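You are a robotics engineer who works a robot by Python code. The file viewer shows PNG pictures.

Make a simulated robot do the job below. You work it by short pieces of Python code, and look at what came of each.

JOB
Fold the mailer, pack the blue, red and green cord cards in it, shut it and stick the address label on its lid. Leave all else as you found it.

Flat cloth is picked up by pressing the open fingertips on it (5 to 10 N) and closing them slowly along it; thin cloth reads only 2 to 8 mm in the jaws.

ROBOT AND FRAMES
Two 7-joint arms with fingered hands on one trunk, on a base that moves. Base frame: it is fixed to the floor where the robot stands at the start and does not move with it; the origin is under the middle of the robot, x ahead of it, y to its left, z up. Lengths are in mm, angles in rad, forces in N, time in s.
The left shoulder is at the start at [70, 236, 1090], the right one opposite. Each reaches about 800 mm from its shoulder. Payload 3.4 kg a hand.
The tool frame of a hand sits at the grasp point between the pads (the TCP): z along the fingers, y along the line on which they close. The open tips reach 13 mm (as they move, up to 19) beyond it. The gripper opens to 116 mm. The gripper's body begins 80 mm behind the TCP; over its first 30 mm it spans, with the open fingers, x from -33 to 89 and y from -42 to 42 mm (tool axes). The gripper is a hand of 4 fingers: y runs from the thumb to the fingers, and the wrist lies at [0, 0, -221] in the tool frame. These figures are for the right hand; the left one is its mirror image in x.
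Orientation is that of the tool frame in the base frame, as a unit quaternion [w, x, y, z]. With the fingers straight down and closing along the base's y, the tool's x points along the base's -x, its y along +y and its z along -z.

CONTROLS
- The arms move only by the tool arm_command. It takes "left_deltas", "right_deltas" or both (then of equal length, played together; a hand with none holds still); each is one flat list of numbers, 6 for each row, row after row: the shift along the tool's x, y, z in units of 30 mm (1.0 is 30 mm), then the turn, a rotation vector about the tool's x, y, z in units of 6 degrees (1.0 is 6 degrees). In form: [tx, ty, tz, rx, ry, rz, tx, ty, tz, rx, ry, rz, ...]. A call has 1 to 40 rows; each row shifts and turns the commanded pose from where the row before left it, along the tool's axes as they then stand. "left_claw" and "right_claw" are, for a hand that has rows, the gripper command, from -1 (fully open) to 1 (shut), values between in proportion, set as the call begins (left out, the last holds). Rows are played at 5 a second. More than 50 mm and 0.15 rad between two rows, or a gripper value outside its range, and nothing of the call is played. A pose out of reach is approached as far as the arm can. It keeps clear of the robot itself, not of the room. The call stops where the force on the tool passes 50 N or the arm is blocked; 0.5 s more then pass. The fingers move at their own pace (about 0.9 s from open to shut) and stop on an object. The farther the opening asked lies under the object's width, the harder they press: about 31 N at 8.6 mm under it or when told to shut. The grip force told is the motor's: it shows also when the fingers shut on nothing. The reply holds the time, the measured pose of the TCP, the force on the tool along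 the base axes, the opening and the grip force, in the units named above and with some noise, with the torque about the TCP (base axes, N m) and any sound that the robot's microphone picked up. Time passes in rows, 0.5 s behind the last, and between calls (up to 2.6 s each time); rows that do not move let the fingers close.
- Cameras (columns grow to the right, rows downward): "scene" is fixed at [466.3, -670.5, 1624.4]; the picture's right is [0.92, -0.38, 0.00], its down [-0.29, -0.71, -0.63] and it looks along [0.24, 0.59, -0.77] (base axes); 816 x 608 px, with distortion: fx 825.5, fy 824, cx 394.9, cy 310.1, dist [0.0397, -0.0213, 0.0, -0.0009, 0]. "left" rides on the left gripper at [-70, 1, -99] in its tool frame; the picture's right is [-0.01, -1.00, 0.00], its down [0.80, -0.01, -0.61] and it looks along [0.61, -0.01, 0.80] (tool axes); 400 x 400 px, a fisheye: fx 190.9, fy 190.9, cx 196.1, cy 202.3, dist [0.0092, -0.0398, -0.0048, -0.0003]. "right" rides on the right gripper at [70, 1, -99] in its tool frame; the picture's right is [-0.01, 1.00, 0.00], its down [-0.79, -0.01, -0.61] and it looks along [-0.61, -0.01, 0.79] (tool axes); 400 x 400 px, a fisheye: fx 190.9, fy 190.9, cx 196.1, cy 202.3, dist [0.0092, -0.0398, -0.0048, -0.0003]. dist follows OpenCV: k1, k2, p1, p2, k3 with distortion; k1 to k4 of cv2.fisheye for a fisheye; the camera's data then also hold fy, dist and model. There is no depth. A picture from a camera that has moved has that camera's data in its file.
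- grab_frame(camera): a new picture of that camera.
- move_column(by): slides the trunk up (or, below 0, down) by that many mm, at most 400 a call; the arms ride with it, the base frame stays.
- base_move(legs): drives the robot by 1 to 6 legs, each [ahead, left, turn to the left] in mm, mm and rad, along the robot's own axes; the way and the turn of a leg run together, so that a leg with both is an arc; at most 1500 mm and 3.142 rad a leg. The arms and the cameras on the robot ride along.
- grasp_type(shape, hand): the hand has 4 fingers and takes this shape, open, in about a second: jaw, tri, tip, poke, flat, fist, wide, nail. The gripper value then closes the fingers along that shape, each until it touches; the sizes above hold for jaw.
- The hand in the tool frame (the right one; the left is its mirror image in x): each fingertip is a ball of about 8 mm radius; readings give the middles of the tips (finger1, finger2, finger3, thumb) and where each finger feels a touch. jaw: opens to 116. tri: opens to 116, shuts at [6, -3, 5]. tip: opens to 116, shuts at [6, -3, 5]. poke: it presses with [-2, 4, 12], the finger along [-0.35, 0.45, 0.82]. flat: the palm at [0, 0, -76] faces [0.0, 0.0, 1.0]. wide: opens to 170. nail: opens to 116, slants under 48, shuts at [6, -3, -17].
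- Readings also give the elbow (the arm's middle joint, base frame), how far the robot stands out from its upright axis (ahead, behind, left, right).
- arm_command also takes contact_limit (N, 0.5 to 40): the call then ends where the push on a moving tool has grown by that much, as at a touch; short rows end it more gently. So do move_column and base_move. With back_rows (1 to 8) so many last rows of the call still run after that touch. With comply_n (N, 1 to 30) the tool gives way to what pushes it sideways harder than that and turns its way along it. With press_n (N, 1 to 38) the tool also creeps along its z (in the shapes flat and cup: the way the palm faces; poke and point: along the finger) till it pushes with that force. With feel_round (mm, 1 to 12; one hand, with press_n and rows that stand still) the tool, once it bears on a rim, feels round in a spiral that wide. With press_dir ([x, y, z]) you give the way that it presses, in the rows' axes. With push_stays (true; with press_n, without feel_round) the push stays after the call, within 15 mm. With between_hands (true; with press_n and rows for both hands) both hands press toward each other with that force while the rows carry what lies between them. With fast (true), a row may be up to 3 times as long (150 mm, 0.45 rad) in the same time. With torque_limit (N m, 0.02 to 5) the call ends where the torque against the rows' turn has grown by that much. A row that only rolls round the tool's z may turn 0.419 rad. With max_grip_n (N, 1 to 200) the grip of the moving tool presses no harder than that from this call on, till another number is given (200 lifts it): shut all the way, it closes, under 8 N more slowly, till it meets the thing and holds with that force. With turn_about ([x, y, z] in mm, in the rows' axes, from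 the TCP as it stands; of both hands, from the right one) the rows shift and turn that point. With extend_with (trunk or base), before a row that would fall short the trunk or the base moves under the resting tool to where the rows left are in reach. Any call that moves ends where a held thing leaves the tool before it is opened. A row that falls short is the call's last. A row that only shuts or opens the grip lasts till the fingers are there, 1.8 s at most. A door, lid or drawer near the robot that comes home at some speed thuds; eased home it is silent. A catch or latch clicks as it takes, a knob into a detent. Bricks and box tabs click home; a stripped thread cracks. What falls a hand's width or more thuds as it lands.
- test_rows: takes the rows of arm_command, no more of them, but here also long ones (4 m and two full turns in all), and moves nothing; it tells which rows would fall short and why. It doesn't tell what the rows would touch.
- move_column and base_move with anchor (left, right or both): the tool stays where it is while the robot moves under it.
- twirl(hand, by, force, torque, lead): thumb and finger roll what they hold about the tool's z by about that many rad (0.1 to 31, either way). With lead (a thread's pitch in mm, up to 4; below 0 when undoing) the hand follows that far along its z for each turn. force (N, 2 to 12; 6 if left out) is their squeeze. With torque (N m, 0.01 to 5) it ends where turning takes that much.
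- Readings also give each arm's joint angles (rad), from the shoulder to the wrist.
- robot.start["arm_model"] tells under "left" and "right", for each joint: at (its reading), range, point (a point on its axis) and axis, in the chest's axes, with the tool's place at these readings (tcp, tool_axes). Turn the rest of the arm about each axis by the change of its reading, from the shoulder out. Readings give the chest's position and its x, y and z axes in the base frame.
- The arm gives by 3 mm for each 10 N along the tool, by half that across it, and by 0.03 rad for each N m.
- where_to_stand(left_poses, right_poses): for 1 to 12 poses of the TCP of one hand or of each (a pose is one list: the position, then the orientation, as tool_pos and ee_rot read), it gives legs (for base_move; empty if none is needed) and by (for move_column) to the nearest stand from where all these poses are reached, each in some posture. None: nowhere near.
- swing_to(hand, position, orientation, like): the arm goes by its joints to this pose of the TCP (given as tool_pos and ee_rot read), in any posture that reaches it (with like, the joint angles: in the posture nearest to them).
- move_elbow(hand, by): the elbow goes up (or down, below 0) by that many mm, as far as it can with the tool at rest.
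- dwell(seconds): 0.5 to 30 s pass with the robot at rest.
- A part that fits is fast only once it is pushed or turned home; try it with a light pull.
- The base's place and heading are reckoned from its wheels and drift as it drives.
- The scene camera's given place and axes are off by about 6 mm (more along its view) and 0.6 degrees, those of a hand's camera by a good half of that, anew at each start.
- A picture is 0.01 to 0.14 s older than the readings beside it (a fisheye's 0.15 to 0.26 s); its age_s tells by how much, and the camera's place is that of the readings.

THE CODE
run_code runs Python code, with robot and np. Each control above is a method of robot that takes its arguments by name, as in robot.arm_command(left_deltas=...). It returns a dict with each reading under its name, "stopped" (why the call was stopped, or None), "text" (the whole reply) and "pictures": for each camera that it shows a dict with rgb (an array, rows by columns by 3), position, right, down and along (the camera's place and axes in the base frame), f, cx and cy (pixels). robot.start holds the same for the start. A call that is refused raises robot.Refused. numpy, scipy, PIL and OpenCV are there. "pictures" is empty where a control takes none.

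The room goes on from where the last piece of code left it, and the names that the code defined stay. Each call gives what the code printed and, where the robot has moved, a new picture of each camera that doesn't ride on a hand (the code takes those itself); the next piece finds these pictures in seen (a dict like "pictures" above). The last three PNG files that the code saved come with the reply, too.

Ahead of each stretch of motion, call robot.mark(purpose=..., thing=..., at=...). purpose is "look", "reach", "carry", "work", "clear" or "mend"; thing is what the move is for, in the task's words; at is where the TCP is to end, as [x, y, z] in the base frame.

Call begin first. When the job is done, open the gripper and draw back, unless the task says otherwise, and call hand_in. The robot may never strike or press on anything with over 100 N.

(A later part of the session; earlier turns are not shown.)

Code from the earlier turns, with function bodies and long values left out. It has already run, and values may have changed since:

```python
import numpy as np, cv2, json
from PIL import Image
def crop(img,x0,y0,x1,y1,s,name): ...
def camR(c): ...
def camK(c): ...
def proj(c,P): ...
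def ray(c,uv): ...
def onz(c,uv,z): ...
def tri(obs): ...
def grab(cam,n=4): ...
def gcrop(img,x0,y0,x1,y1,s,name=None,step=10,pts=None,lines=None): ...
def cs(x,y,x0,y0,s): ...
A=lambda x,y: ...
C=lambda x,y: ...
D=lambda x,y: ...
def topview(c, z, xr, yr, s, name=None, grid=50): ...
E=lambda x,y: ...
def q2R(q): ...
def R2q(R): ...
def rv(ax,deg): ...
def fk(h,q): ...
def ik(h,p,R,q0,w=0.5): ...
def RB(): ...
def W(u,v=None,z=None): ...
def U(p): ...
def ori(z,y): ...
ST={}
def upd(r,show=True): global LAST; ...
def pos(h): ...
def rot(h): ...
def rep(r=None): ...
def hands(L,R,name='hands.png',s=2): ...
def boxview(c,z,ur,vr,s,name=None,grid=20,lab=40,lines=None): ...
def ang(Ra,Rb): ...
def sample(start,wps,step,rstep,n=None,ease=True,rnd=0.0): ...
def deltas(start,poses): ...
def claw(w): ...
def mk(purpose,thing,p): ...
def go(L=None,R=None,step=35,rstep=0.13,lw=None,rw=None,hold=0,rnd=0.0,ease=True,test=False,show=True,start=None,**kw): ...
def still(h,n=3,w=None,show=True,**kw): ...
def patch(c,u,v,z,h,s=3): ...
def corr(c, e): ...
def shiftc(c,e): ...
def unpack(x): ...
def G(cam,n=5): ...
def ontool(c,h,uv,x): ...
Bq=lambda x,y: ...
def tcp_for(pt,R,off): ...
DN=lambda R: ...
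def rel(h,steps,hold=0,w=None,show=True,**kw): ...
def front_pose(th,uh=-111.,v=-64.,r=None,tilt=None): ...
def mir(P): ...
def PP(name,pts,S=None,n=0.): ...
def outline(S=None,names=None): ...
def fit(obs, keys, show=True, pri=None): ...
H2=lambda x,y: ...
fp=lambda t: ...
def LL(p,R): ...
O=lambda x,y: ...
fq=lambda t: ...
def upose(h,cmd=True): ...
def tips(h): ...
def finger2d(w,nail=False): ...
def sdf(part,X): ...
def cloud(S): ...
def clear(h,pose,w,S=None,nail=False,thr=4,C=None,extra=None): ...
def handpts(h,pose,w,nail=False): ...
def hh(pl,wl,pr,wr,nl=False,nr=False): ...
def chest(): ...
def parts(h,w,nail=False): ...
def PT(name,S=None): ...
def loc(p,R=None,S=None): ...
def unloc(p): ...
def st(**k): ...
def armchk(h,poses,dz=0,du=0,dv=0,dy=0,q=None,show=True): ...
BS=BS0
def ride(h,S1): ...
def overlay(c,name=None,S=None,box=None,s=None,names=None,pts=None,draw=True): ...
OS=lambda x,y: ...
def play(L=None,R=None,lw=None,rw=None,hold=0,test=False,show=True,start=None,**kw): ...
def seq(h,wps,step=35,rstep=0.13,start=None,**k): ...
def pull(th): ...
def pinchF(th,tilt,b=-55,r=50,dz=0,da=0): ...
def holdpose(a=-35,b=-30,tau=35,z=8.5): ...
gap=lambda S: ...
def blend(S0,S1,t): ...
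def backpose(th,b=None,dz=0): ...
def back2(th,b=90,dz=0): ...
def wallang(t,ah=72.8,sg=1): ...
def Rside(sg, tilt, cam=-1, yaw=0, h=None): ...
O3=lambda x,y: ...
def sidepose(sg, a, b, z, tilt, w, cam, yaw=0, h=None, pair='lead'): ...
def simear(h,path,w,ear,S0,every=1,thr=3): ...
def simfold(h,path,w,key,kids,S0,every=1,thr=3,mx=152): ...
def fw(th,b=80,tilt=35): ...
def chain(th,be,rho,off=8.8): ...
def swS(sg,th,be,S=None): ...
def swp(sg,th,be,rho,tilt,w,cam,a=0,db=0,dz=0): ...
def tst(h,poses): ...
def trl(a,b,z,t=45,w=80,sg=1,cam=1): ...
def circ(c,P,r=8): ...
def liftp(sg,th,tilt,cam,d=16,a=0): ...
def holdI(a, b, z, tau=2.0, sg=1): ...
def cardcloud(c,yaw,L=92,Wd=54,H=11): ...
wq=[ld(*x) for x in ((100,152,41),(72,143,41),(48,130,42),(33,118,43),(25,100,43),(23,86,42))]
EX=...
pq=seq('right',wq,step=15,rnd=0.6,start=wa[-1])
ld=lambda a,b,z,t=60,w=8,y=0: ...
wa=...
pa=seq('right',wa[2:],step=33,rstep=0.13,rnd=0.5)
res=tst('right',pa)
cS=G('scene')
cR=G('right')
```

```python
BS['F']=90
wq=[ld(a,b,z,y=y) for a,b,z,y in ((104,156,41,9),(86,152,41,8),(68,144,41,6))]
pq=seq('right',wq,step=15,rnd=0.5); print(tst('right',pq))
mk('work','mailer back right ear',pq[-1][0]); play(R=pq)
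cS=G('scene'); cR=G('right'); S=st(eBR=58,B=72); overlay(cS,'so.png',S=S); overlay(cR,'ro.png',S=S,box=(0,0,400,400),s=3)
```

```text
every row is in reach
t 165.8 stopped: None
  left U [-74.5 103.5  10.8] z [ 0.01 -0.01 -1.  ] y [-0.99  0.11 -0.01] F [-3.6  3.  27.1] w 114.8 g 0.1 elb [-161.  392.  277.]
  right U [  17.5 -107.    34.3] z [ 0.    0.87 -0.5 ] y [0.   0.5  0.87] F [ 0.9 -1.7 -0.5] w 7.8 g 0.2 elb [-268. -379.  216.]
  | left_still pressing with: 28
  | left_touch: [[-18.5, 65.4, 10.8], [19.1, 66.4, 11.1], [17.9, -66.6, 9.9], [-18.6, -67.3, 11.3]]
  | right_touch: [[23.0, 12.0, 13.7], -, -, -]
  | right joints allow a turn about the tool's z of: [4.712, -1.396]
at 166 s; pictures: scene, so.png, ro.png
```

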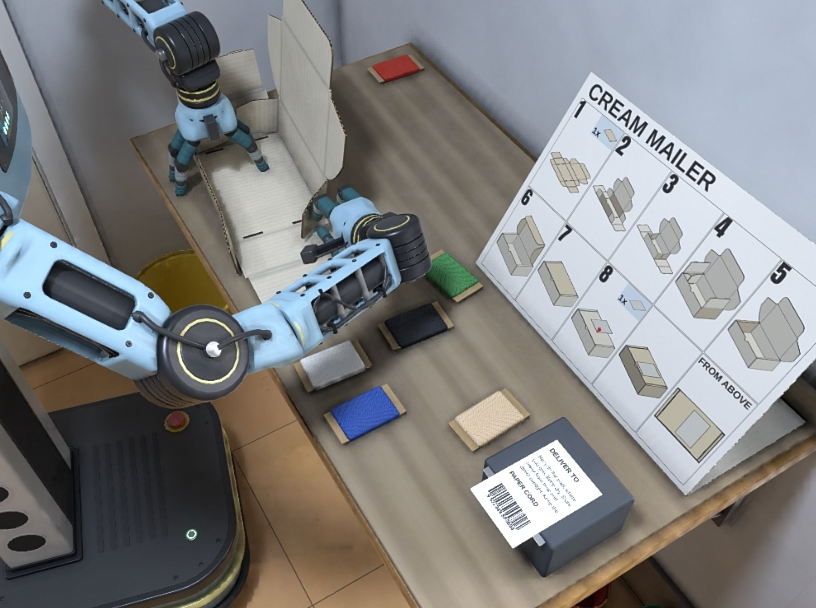

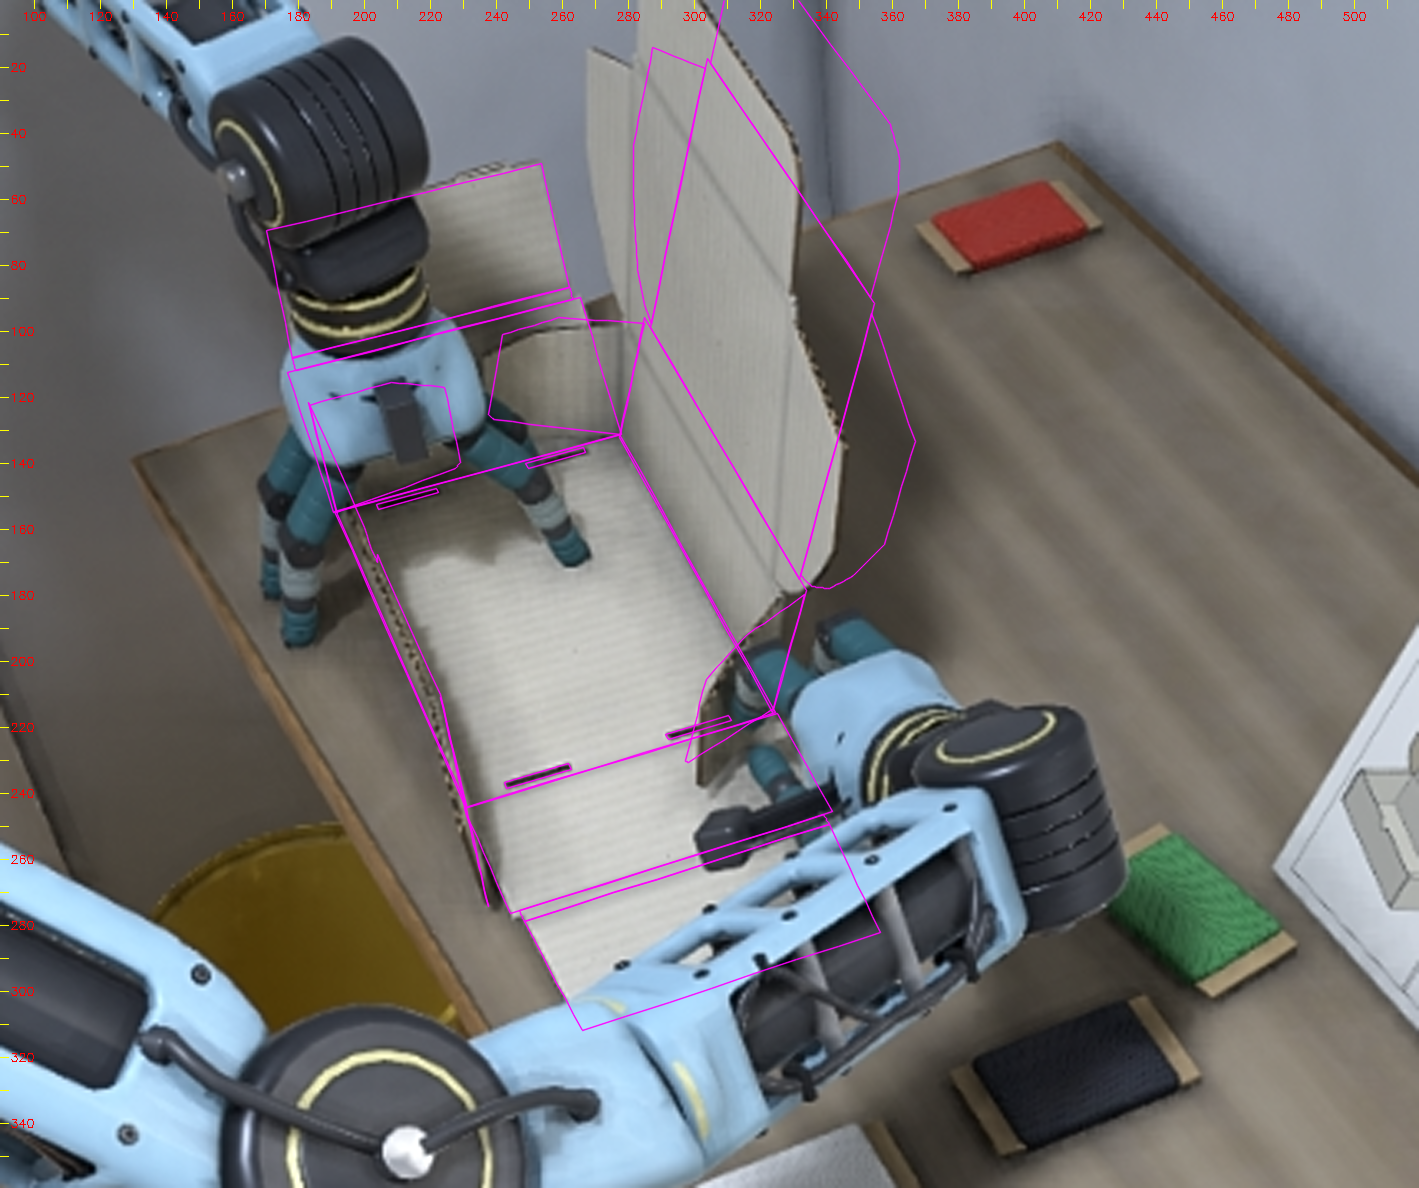

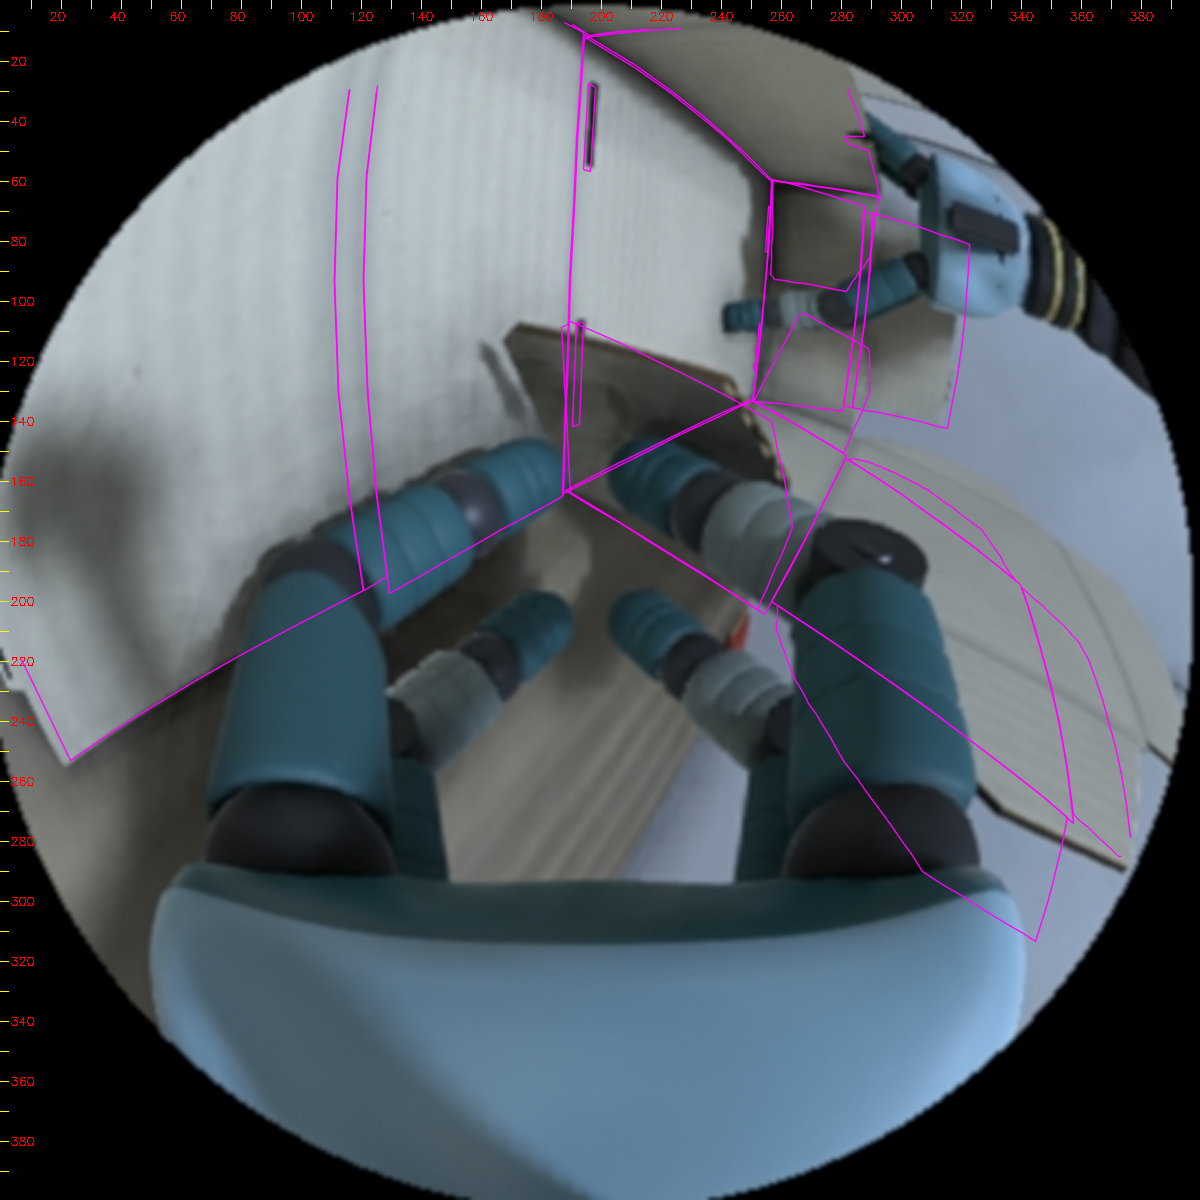

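```python
wq=[ld(a,b,z,y=y) for a,b,z,y in ((62,133,41,4),(52,123,41,2),(36,116,41,0),(27,101,42,0),(24,85,42,0))]
pq=seq('right',wq,step=14,rnd=0.4); print(tst('right',pq))
mk('work','mailer back right ear',pq[-1][0]); play(R=pq)
cS=G('scene'); cR=G('right'); S=st(eBR=130,B=63); overlay(cS,'so.png',S=S); overlay(cR,'ro.png',S=S,box=(0,0,400,400),s=3)
```

```text
every row is in reach
t 167.9 stopped: None
  left U [-74.4 103.4  10.8] z [ 0.01 -0.   -1.  ] y [-0.99  0.11 -0.01] F [-2.4  2.3 27.8] w 115.6 g 0.1 elb [-157.  397.  282.]
  right U [-22.5 -44.5  34.7] z [ 0.1   0.86 -0.5 ] y [0.06 0.5  0.87] F [ 0.2 -0.1  0.3] w 7.7 g 0.1 elb [-301. -394.  198.]
  | left_still pressing with: 28
  | left_touch: [[-18.9, 66.4, 11.0], [19.9, 66.3, 11.0], [18.9, -66.2, 10.0], [-18.7, -66.6, 9.6]]
  | right_touch: [-, [-23.3, 13.5, 14.1], -, -]
  | right joints allow a turn about the tool's z of: [4.363, -1.745]
at 168 s; pictures: scene, so.png, ro.png
```

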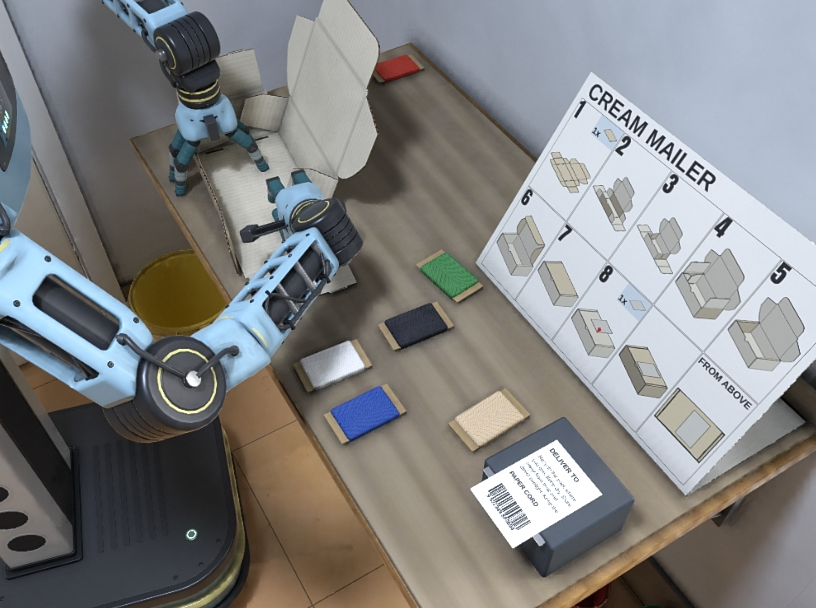

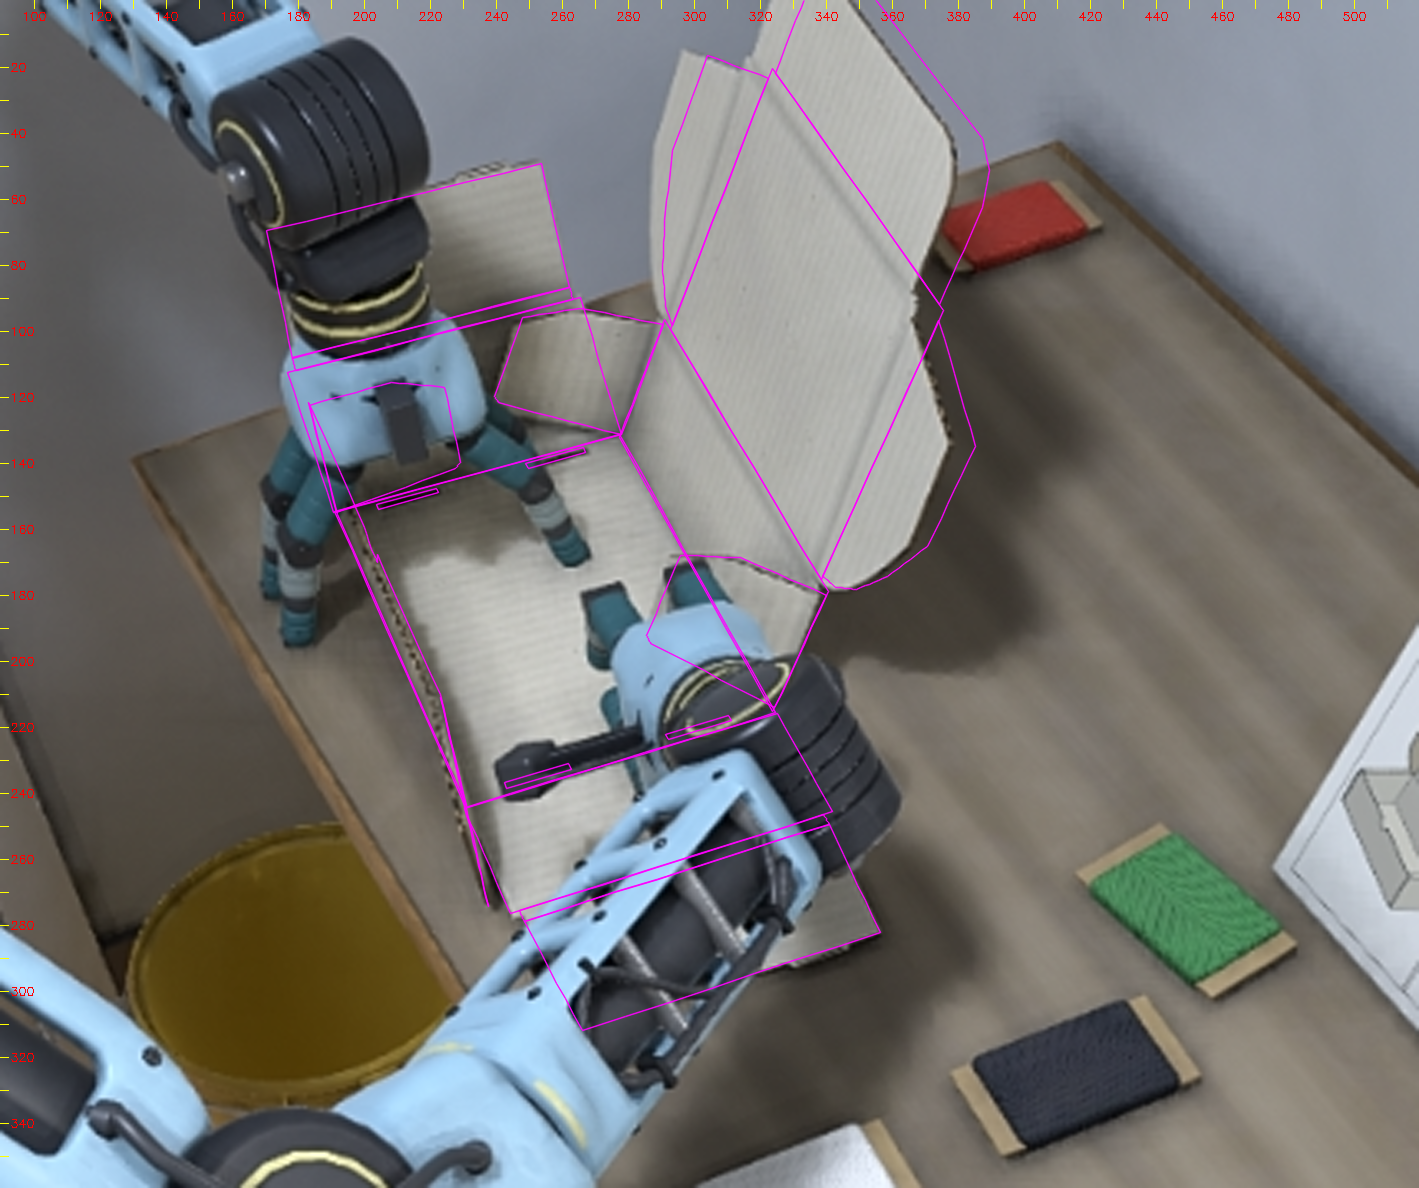

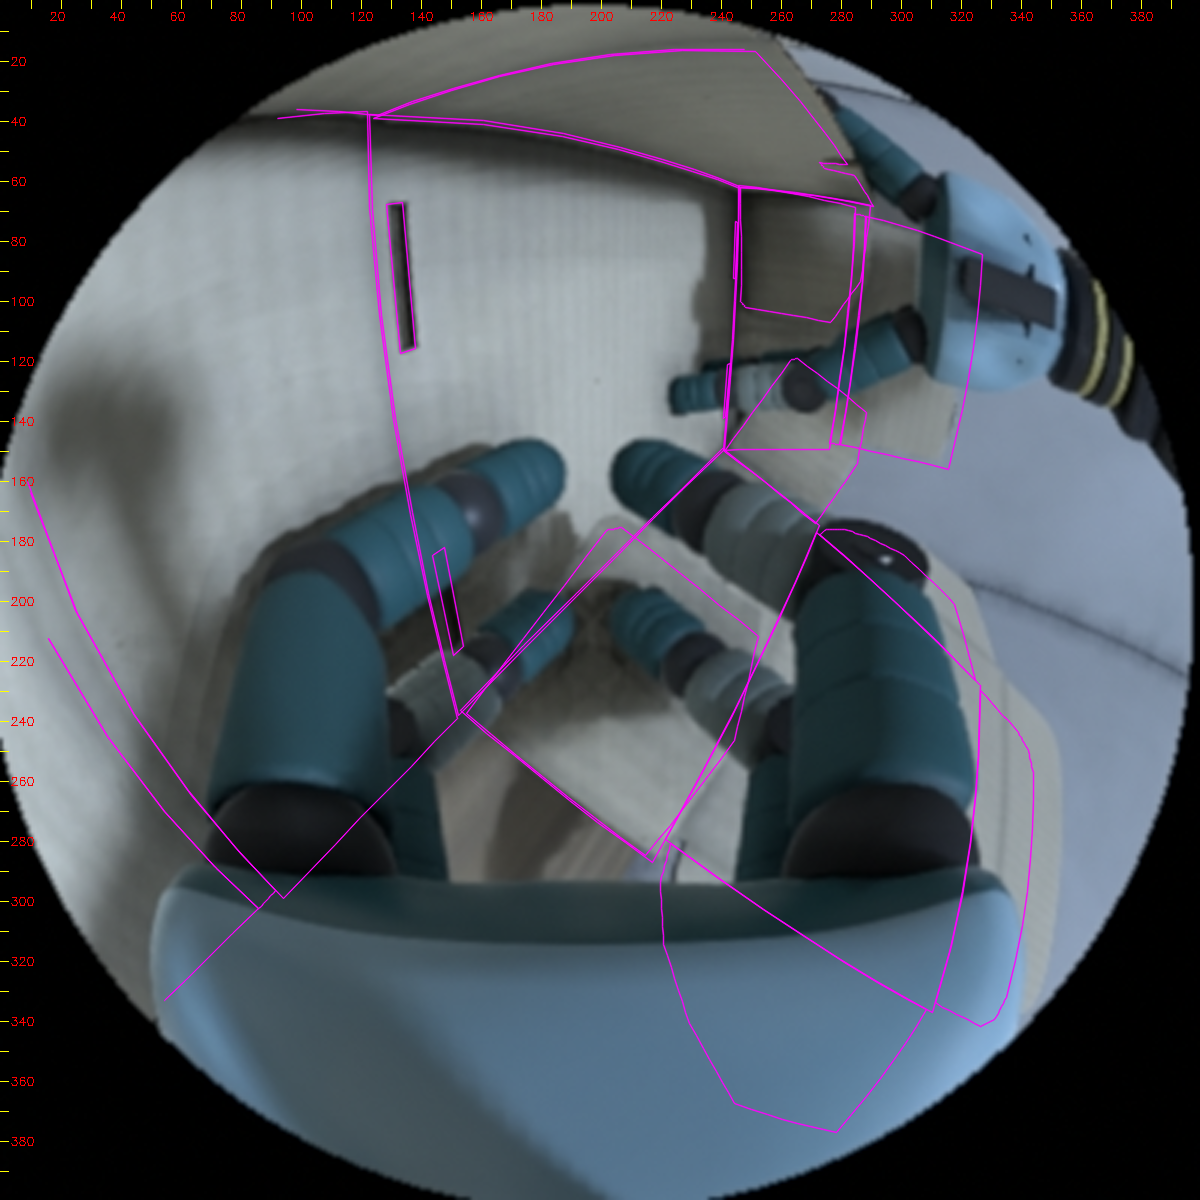

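```python
BS.update(B=66,eBR=70)
tr=lambda a,b,z,t=45,w=80:trl(a,b,z,t,w,-1,-1)
wa=[ld(14,112,44,58),ld(-18,128,72,52),loc((-85,-138,105),Rside(-1,45,-1)),loc((-126,-135,88),Rside(-1,45,-1))]
pa=seq('right',wa,step=30,rstep=0.12,rnd=0.5)
for i,P in enumerate(pa): print(i,unloc(P[0]).round(),clear('right',P,8,BS,thr=8,extra=EX)[:3])
wq=[tr(*x) for x in ((-128,165,28),(-122,164,16),(-112,163,14),(-101,163,14),(-90,162,14),(-78,159,14),(-66,154,15),(-55,147,15))]
wq2=[tr(*x) for x in ((-45,139,16),(-36,130,16),(-29,119,17),(-25,106,17),(-23,93,17),(-23,81,17),(-25,72,17))]
simfold('right',wq+wq2,80,'eFR',['eFR'],BS)
print(hh(upose('left',False),116,wq2[-1],80), tst('right',pa+wq+wq2))
mk('reach','mailer front right ear',wq[1][0]); play(R=pa)
cS=G('scene'); cR=G('right'); overlay(cS,'so.png'); overlay(cR,'ro.png',box=(0,0,400,400),s=3)
```

```text
0 [  19. -109.   36.] [(-7.8, 'eBR', 'f3d'), (-3.9, 'eBR', 'f3m'), (6.8, 'eBR', 'f2m')]
1 [   5. -127.   45.] [(-8.3, 'eBR', 'f3d'), (2.7, 'eBR', 'f2m'), (3.9, 'eBR', 'f2d')]
2 [ -15. -137.   62.] []
3 [ -38. -139.   78.] []
4 [ -63. -138.   92.] []
5 [ -87. -138.  101.] []
6 [-113. -136.   93.] []
7 [-126. -135.   88.] []
0 [-128. -135.   65.] eFR -8 None []
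1 [-122. -134.   53.] eFR -8 None []
2 [-112. -133.   51.] eFR -8 None []
3 [-101. -133.   51.] eFR 2 ('eFR', 'f3m') []
4 [ -90. -132.   51.] eFR 12 ('eFR', 'f3d') []
5 [ -78. -129.   51.] eFR 26 ('eFR', 'f3d') []
6 [ -66. -124.   52.] eFR 40 ('eFR', 'f3d') []
7 [ -55. -117.   52.] eFR 54 ('eFR', 'f3d') []
8 [ -45. -109.   53.] eFR 66 ('eFR', 'f3d') []
9 [ -36. -100.   53.] eFR 78 ('eFR', 'f3d') []
10 [-29. -89.  54.] eFR 90 ('eFR', 'f3d') []
11 [-25. -76.  54.] eFR 114 ('eFR', 'thd') []
12 [-23. -63.  54.] eFR 132 ('eFR', 'thd') []
13 [-23. -51.  54.] eFR 144 ('eFR', 'thd') []
14 [-25. -42.  54.] eFR 152 ('eFR', 'thd') []
(-2.3, 'f1d') every row is in reach
t 170.4 stopped: None
  left U [-74.5 103.3  10.7] z [ 0.01 -0.01 -1.  ] y [-0.99  0.11 -0.01] F [-2.2  1.5 27.2] w 115.5 g 0.0 elb [-161.  396.  281.]
  right U [-176.8  -64.8   85.8] z [ 0.08  0.7  -0.71] y [0.08 0.7  0.71] F [0.2 0.9 0.6] w 7.8 g 0.1 elb [-362. -473.  244.]
  | left_still pressing with: 28
  | left_touch: [[-19.1, 67.1, 11.6], [18.5, 65.7, 11.0], [18.1, -66.4, 10.8], [-19.1, -67.2, 9.8]]
  | right joints allow a turn about the tool's z of: [4.189, -2.618]
at 170 s; pictures: scene, so.png, ro.png
```

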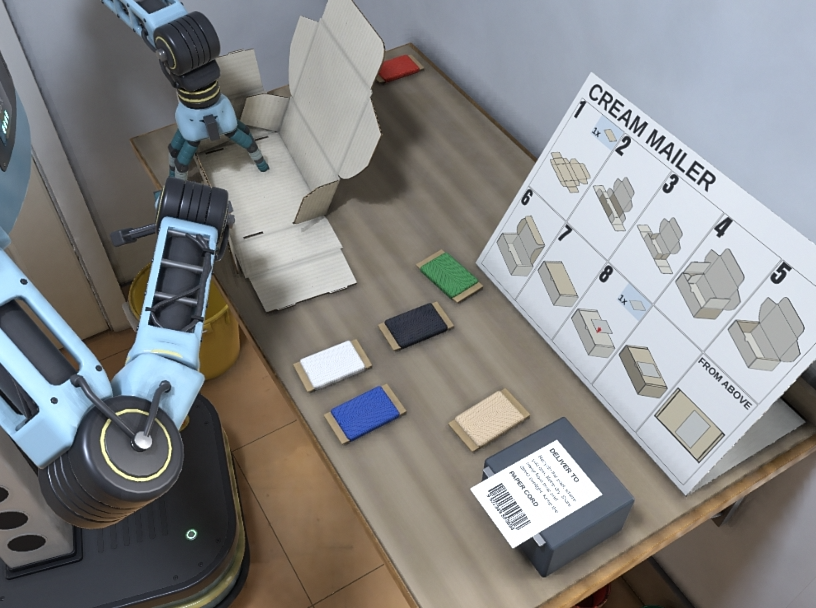

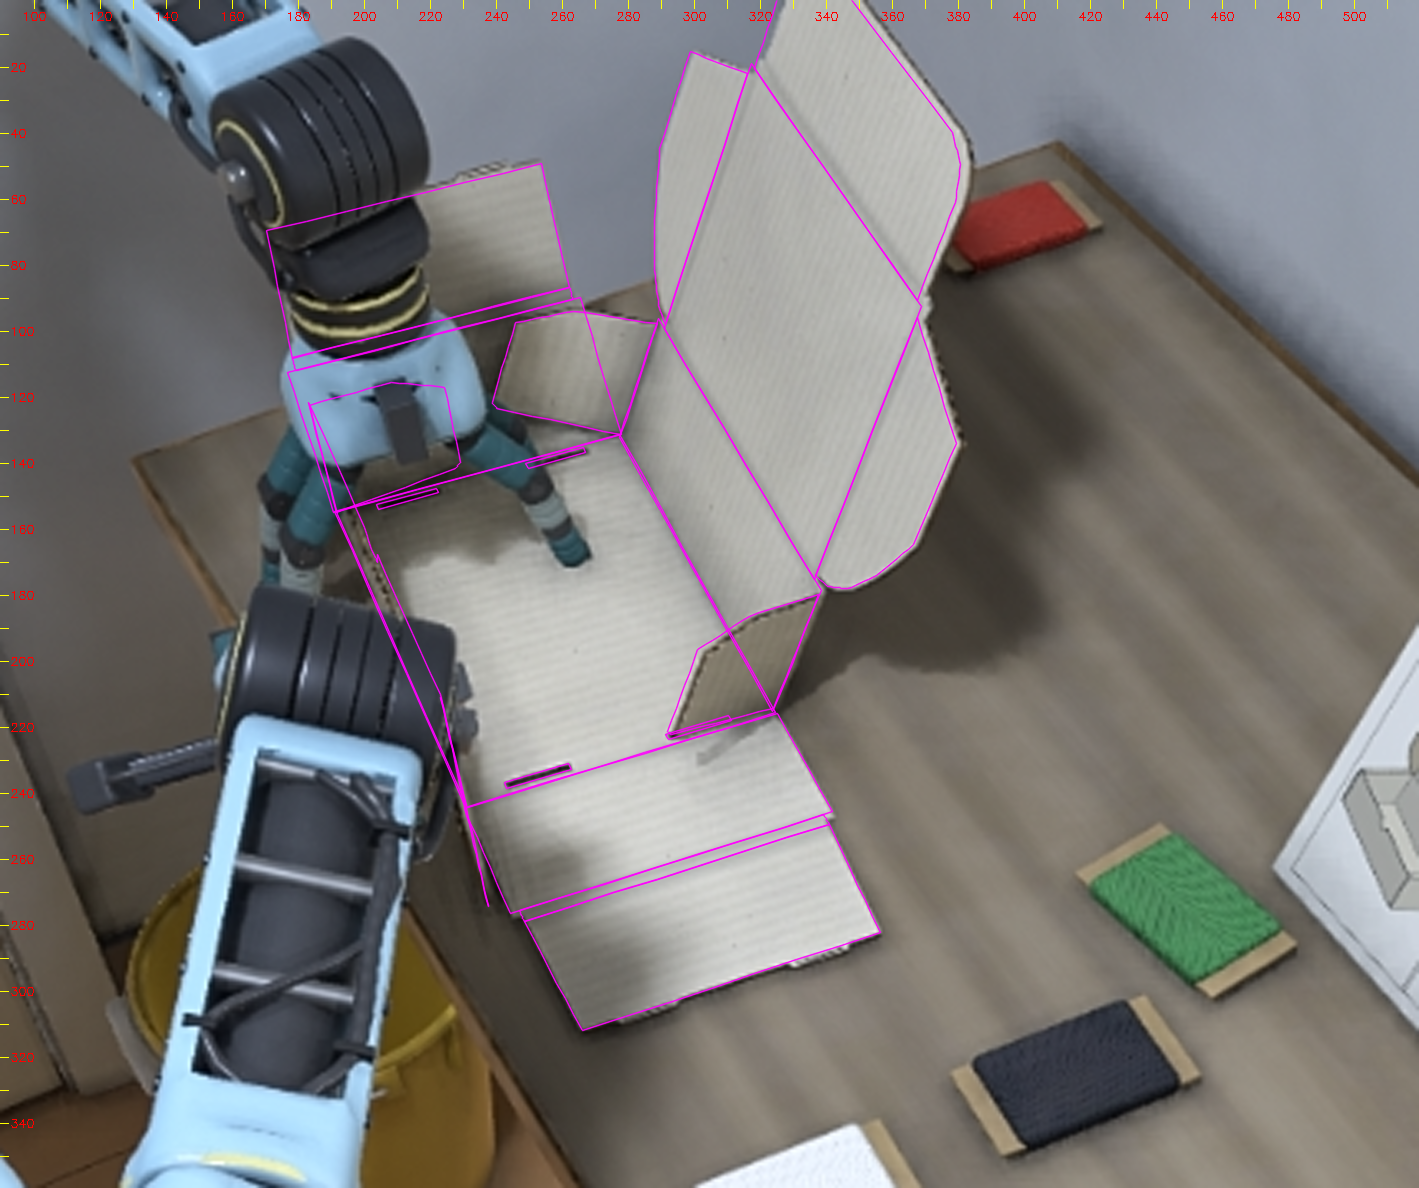

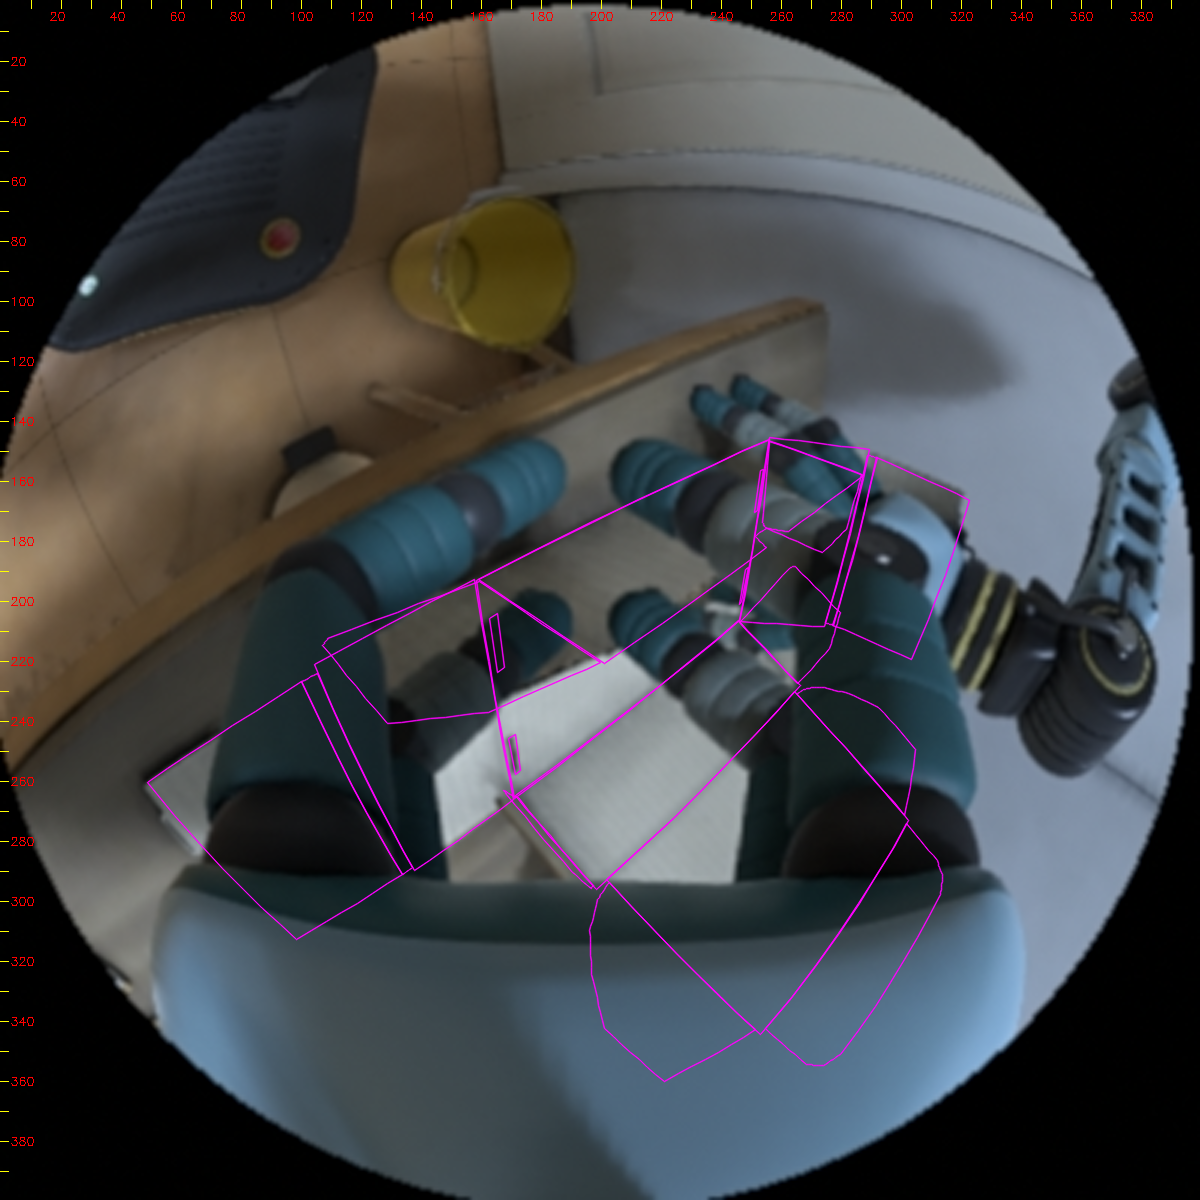

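```python
BS['eBR']=68
mk('work','mailer front right ear',wq[5][0]); play(R=wq[:6],rw=80)
cS=G('scene'); cR=G('right'); S=st(eFR=26); overlay(cR,'ro.png',S=S,box=(0,100,400,330),s=3)
```

```text
t 172.2 stopped: None
  left U [-74.3 103.3  10.9] z [ 0.01 -0.01 -1.  ] y [-0.99  0.11 -0.01] F [-1.3  2.7 27.2] w 115.9 g 0.0 elb [-161.  396.  281.]
  right U [-128.2  -67.5   53.9] z [ 0.08  0.7  -0.71] y [0.08 0.7  0.71] F [-1.3 -0.1  0.3] w 81.2 g 0.0 elb [-339. -458.  233.]
  | left_still pressing with: 28
  | left_touch: [[-18.2, 66.1, 11.4], [19.3, 65.8, 10.9], [19.0, -65.7, 9.3], [-19.8, -67.0, 10.5]]
  | right_touch: [-, -, [-25.3, -46.1, 6.5], -]
  | right joints allow a turn about the tool's z of: [4.189, -2.269]
at 172 s; pictures: scene, ro.png
```

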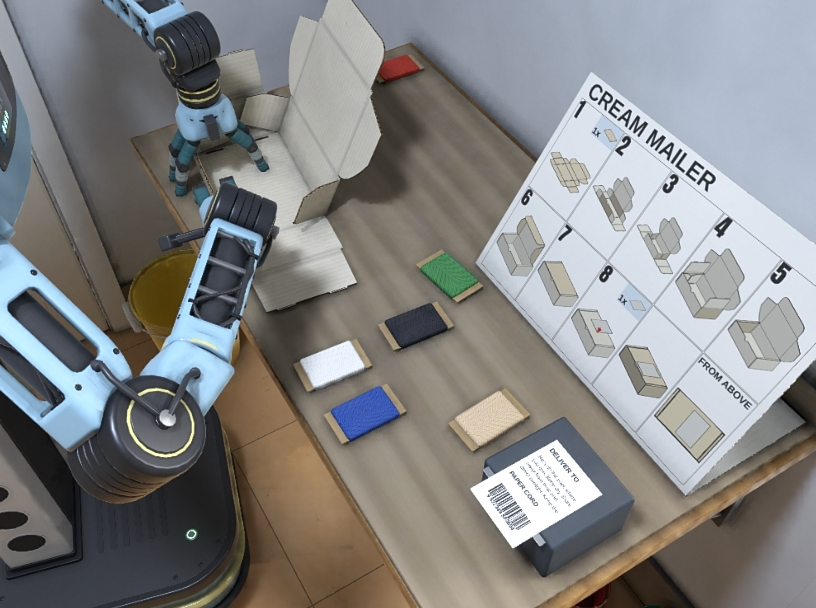

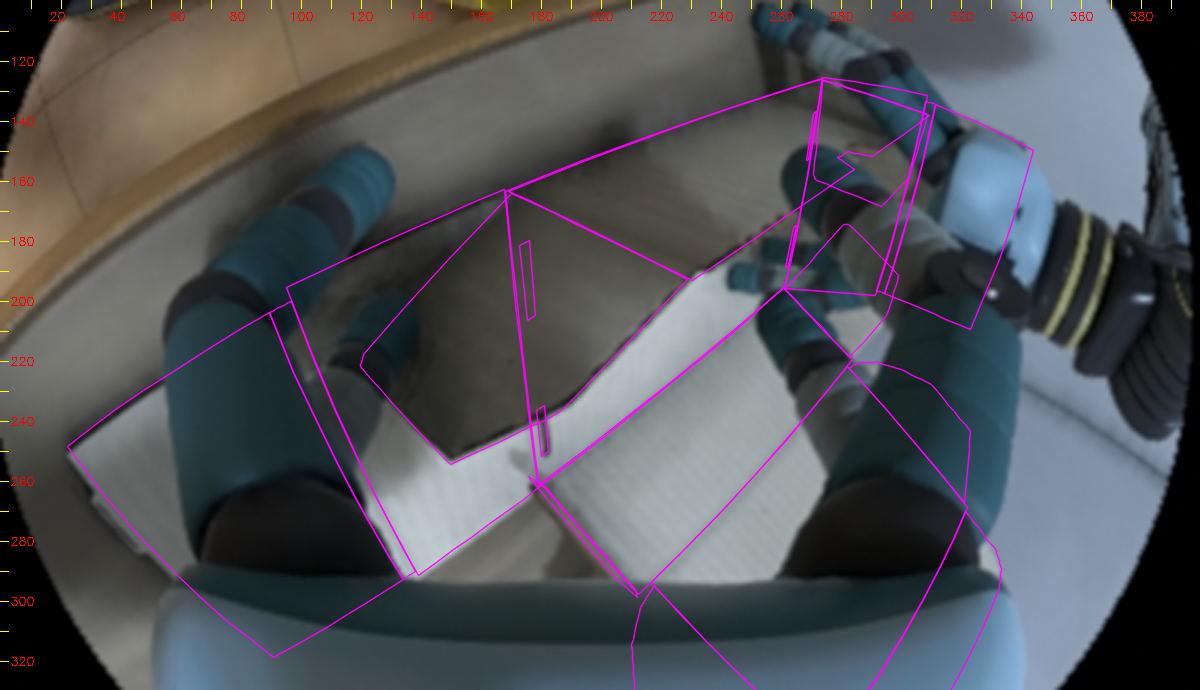

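```python
wq2=wq[6:]+[tr(*x) for x in ((-45,139,15),(-36,130,15),(-29,119,15,47),(-25,106,15,50),(-23,93,15,53),(-23,82,15,55))]
pb=[tr(-21,95,17,52),tr(-17,120,21,42),tr(-12,146,27,30),tr(-4,158,32,16),loc((4,-110,39),Rside(-1,0,-1))]
pb=seq('right',pb,step=25,rstep=0.13,rnd=0.3,start=wq2[-1])
simfold('right',wq2,80,'eFR',['eFR'],st(eFR=26))
S=st(eFR=78)
for i,P in enumerate(pb): print(i,unloc(P[0]).round(),clear('right',P,80,S,thr=5)[:3],hh(upose('left',False),116,P,80))
print(hh(upose('left',False),116,wq2[-1],80), tst('right',wq2+pb))
mk('work','mailer front right ear',wq2[-1][0]); play(R=wq2)
cR=G('right'); a=overlay(cR,None,S=st(eFR=142),box=(0,0,400,330),s=2.5); Image.fromarray(a).save('a.png')
if np.linalg.norm(ST['right_wrist_force'])<5:
    mk('reach','mailer right ears (hold both walls upright)',pb[-1][0]); play(R=pb)
    BS['eFR']=78; cS=G('scene'); cR=G('right'); overlay(cS,'so.png'); overlay(cR,'ro.png',box=(0,0,400,400),s=3)
```

```text
0 [ -66. -124.   52.] eFR 40 ('eFR', 'f3d') []
1 [ -55. -117.   52.] eFR 54 ('eFR', 'f3d') []
2 [ -45. -109.   52.] eFR 66 ('eFR', 'f3d') []
3 [ -36. -100.   52.] eFR 78 ('eFR', 'f3d') []
4 [-29. -90.  54.] eFR 90 ('eFR', 'f3d') []
5 [-25. -79.  55.] eFR 114 ('eFR', 'thd') []
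6 [-23. -68.  56.] eFR 132 ('eFR', 'thd') []
7 [-23. -59.  57.] eFR 144 ('eFR', 'thd') []
0 [-21. -69.  58.] [(-8.4, 'eFR', 'thm'), (-5.1, 'eFR', 'thd'), (-4.7, 'eFR', 'f3m')] (22.8, 'f1d')
1 [-18. -82.  57.] [(-7.0, 'eFR', 'thd'), (-0.3, 'eFR', 'f3d'), (0.5, 'eFR', 'f3m')] (33.3, 'f1d')
2 [-15. -94.  56.] [(3.1, 'eFR', 'thd'), (4.3, 'eFR', 'f3d')] (42.5, 'f1d')
3 [ -12. -105.   55.] [] (51.9, 'f1d')
4 [  -9. -110.   53.] [] (53.9, 'f1m')
5 [  -5. -113.   50.] [] (54.9, 'f1m')
6 [  -1. -112.   46.] [] (50.6, 'f1p')
7 [   2. -111.   41.] [] (45.5, 'f1p')
8 [   4. -110.   39.] [] (44.3, 'f1p')
(14.2, 'f1d') every row is in reach
t 174.6 stopped: None
  left U [-75.1 104.6  10.4] z [ 0.01 -0.01 -1.  ] y [-0.99  0.11 -0.01] F [-2.9  1.5 27.7] w 115.7 g 0.1 elb [-161.  396.  281.]
  right U [-62.9  -1.8  56.8] z [ 0.1   0.81 -0.57] y [0.07 0.57 0.82] F [-0.3 -1.1  0.4] w 79.9 g 0.0 elb [-296. -400.  205.]
  | left_still pressing with: 28
  | left_touch: [[-18.5, 66.3, 11.4], [19.4, 66.0, 11.2], [18.4, -65.2, 10.3], [-19.4, -66.3, 10.3]]
  | right_touch: [-, -, -, [23.4, -46.4, 8.2]]
  | right joints allow a turn about the tool's z of: [4.189, -2.094]
t 177.0 stopped: None
  left U [-74.7 104.6  10.2] z [ 0.01 -0.   -1.  ] y [-0.99  0.11 -0.01] F [-2.1  0.5 27.4] w 115.1 g 0.0 elb [-161.  396.  281.]
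  right U [-42.7 -54.4  38.3] z [ 0.  0. -1.] y [0.12 0.99 0.  ] F [ 0.1  0.2 -0.1] w 80.0 g 0.0 elb [-193. -320.  272.]
  | left_still pressing with: 28
  | left_touch: [[-19.1, 67.3, 11.4], [19.1, 66.0, 10.4], [17.6, -65.3, 9.8], [-19.3, -67.2, 10.7]]
  | right joints allow a turn about the tool's z of: [3.665, -2.793]
at 177 s; pictures: scene, a.png, so.png, ro.png
```

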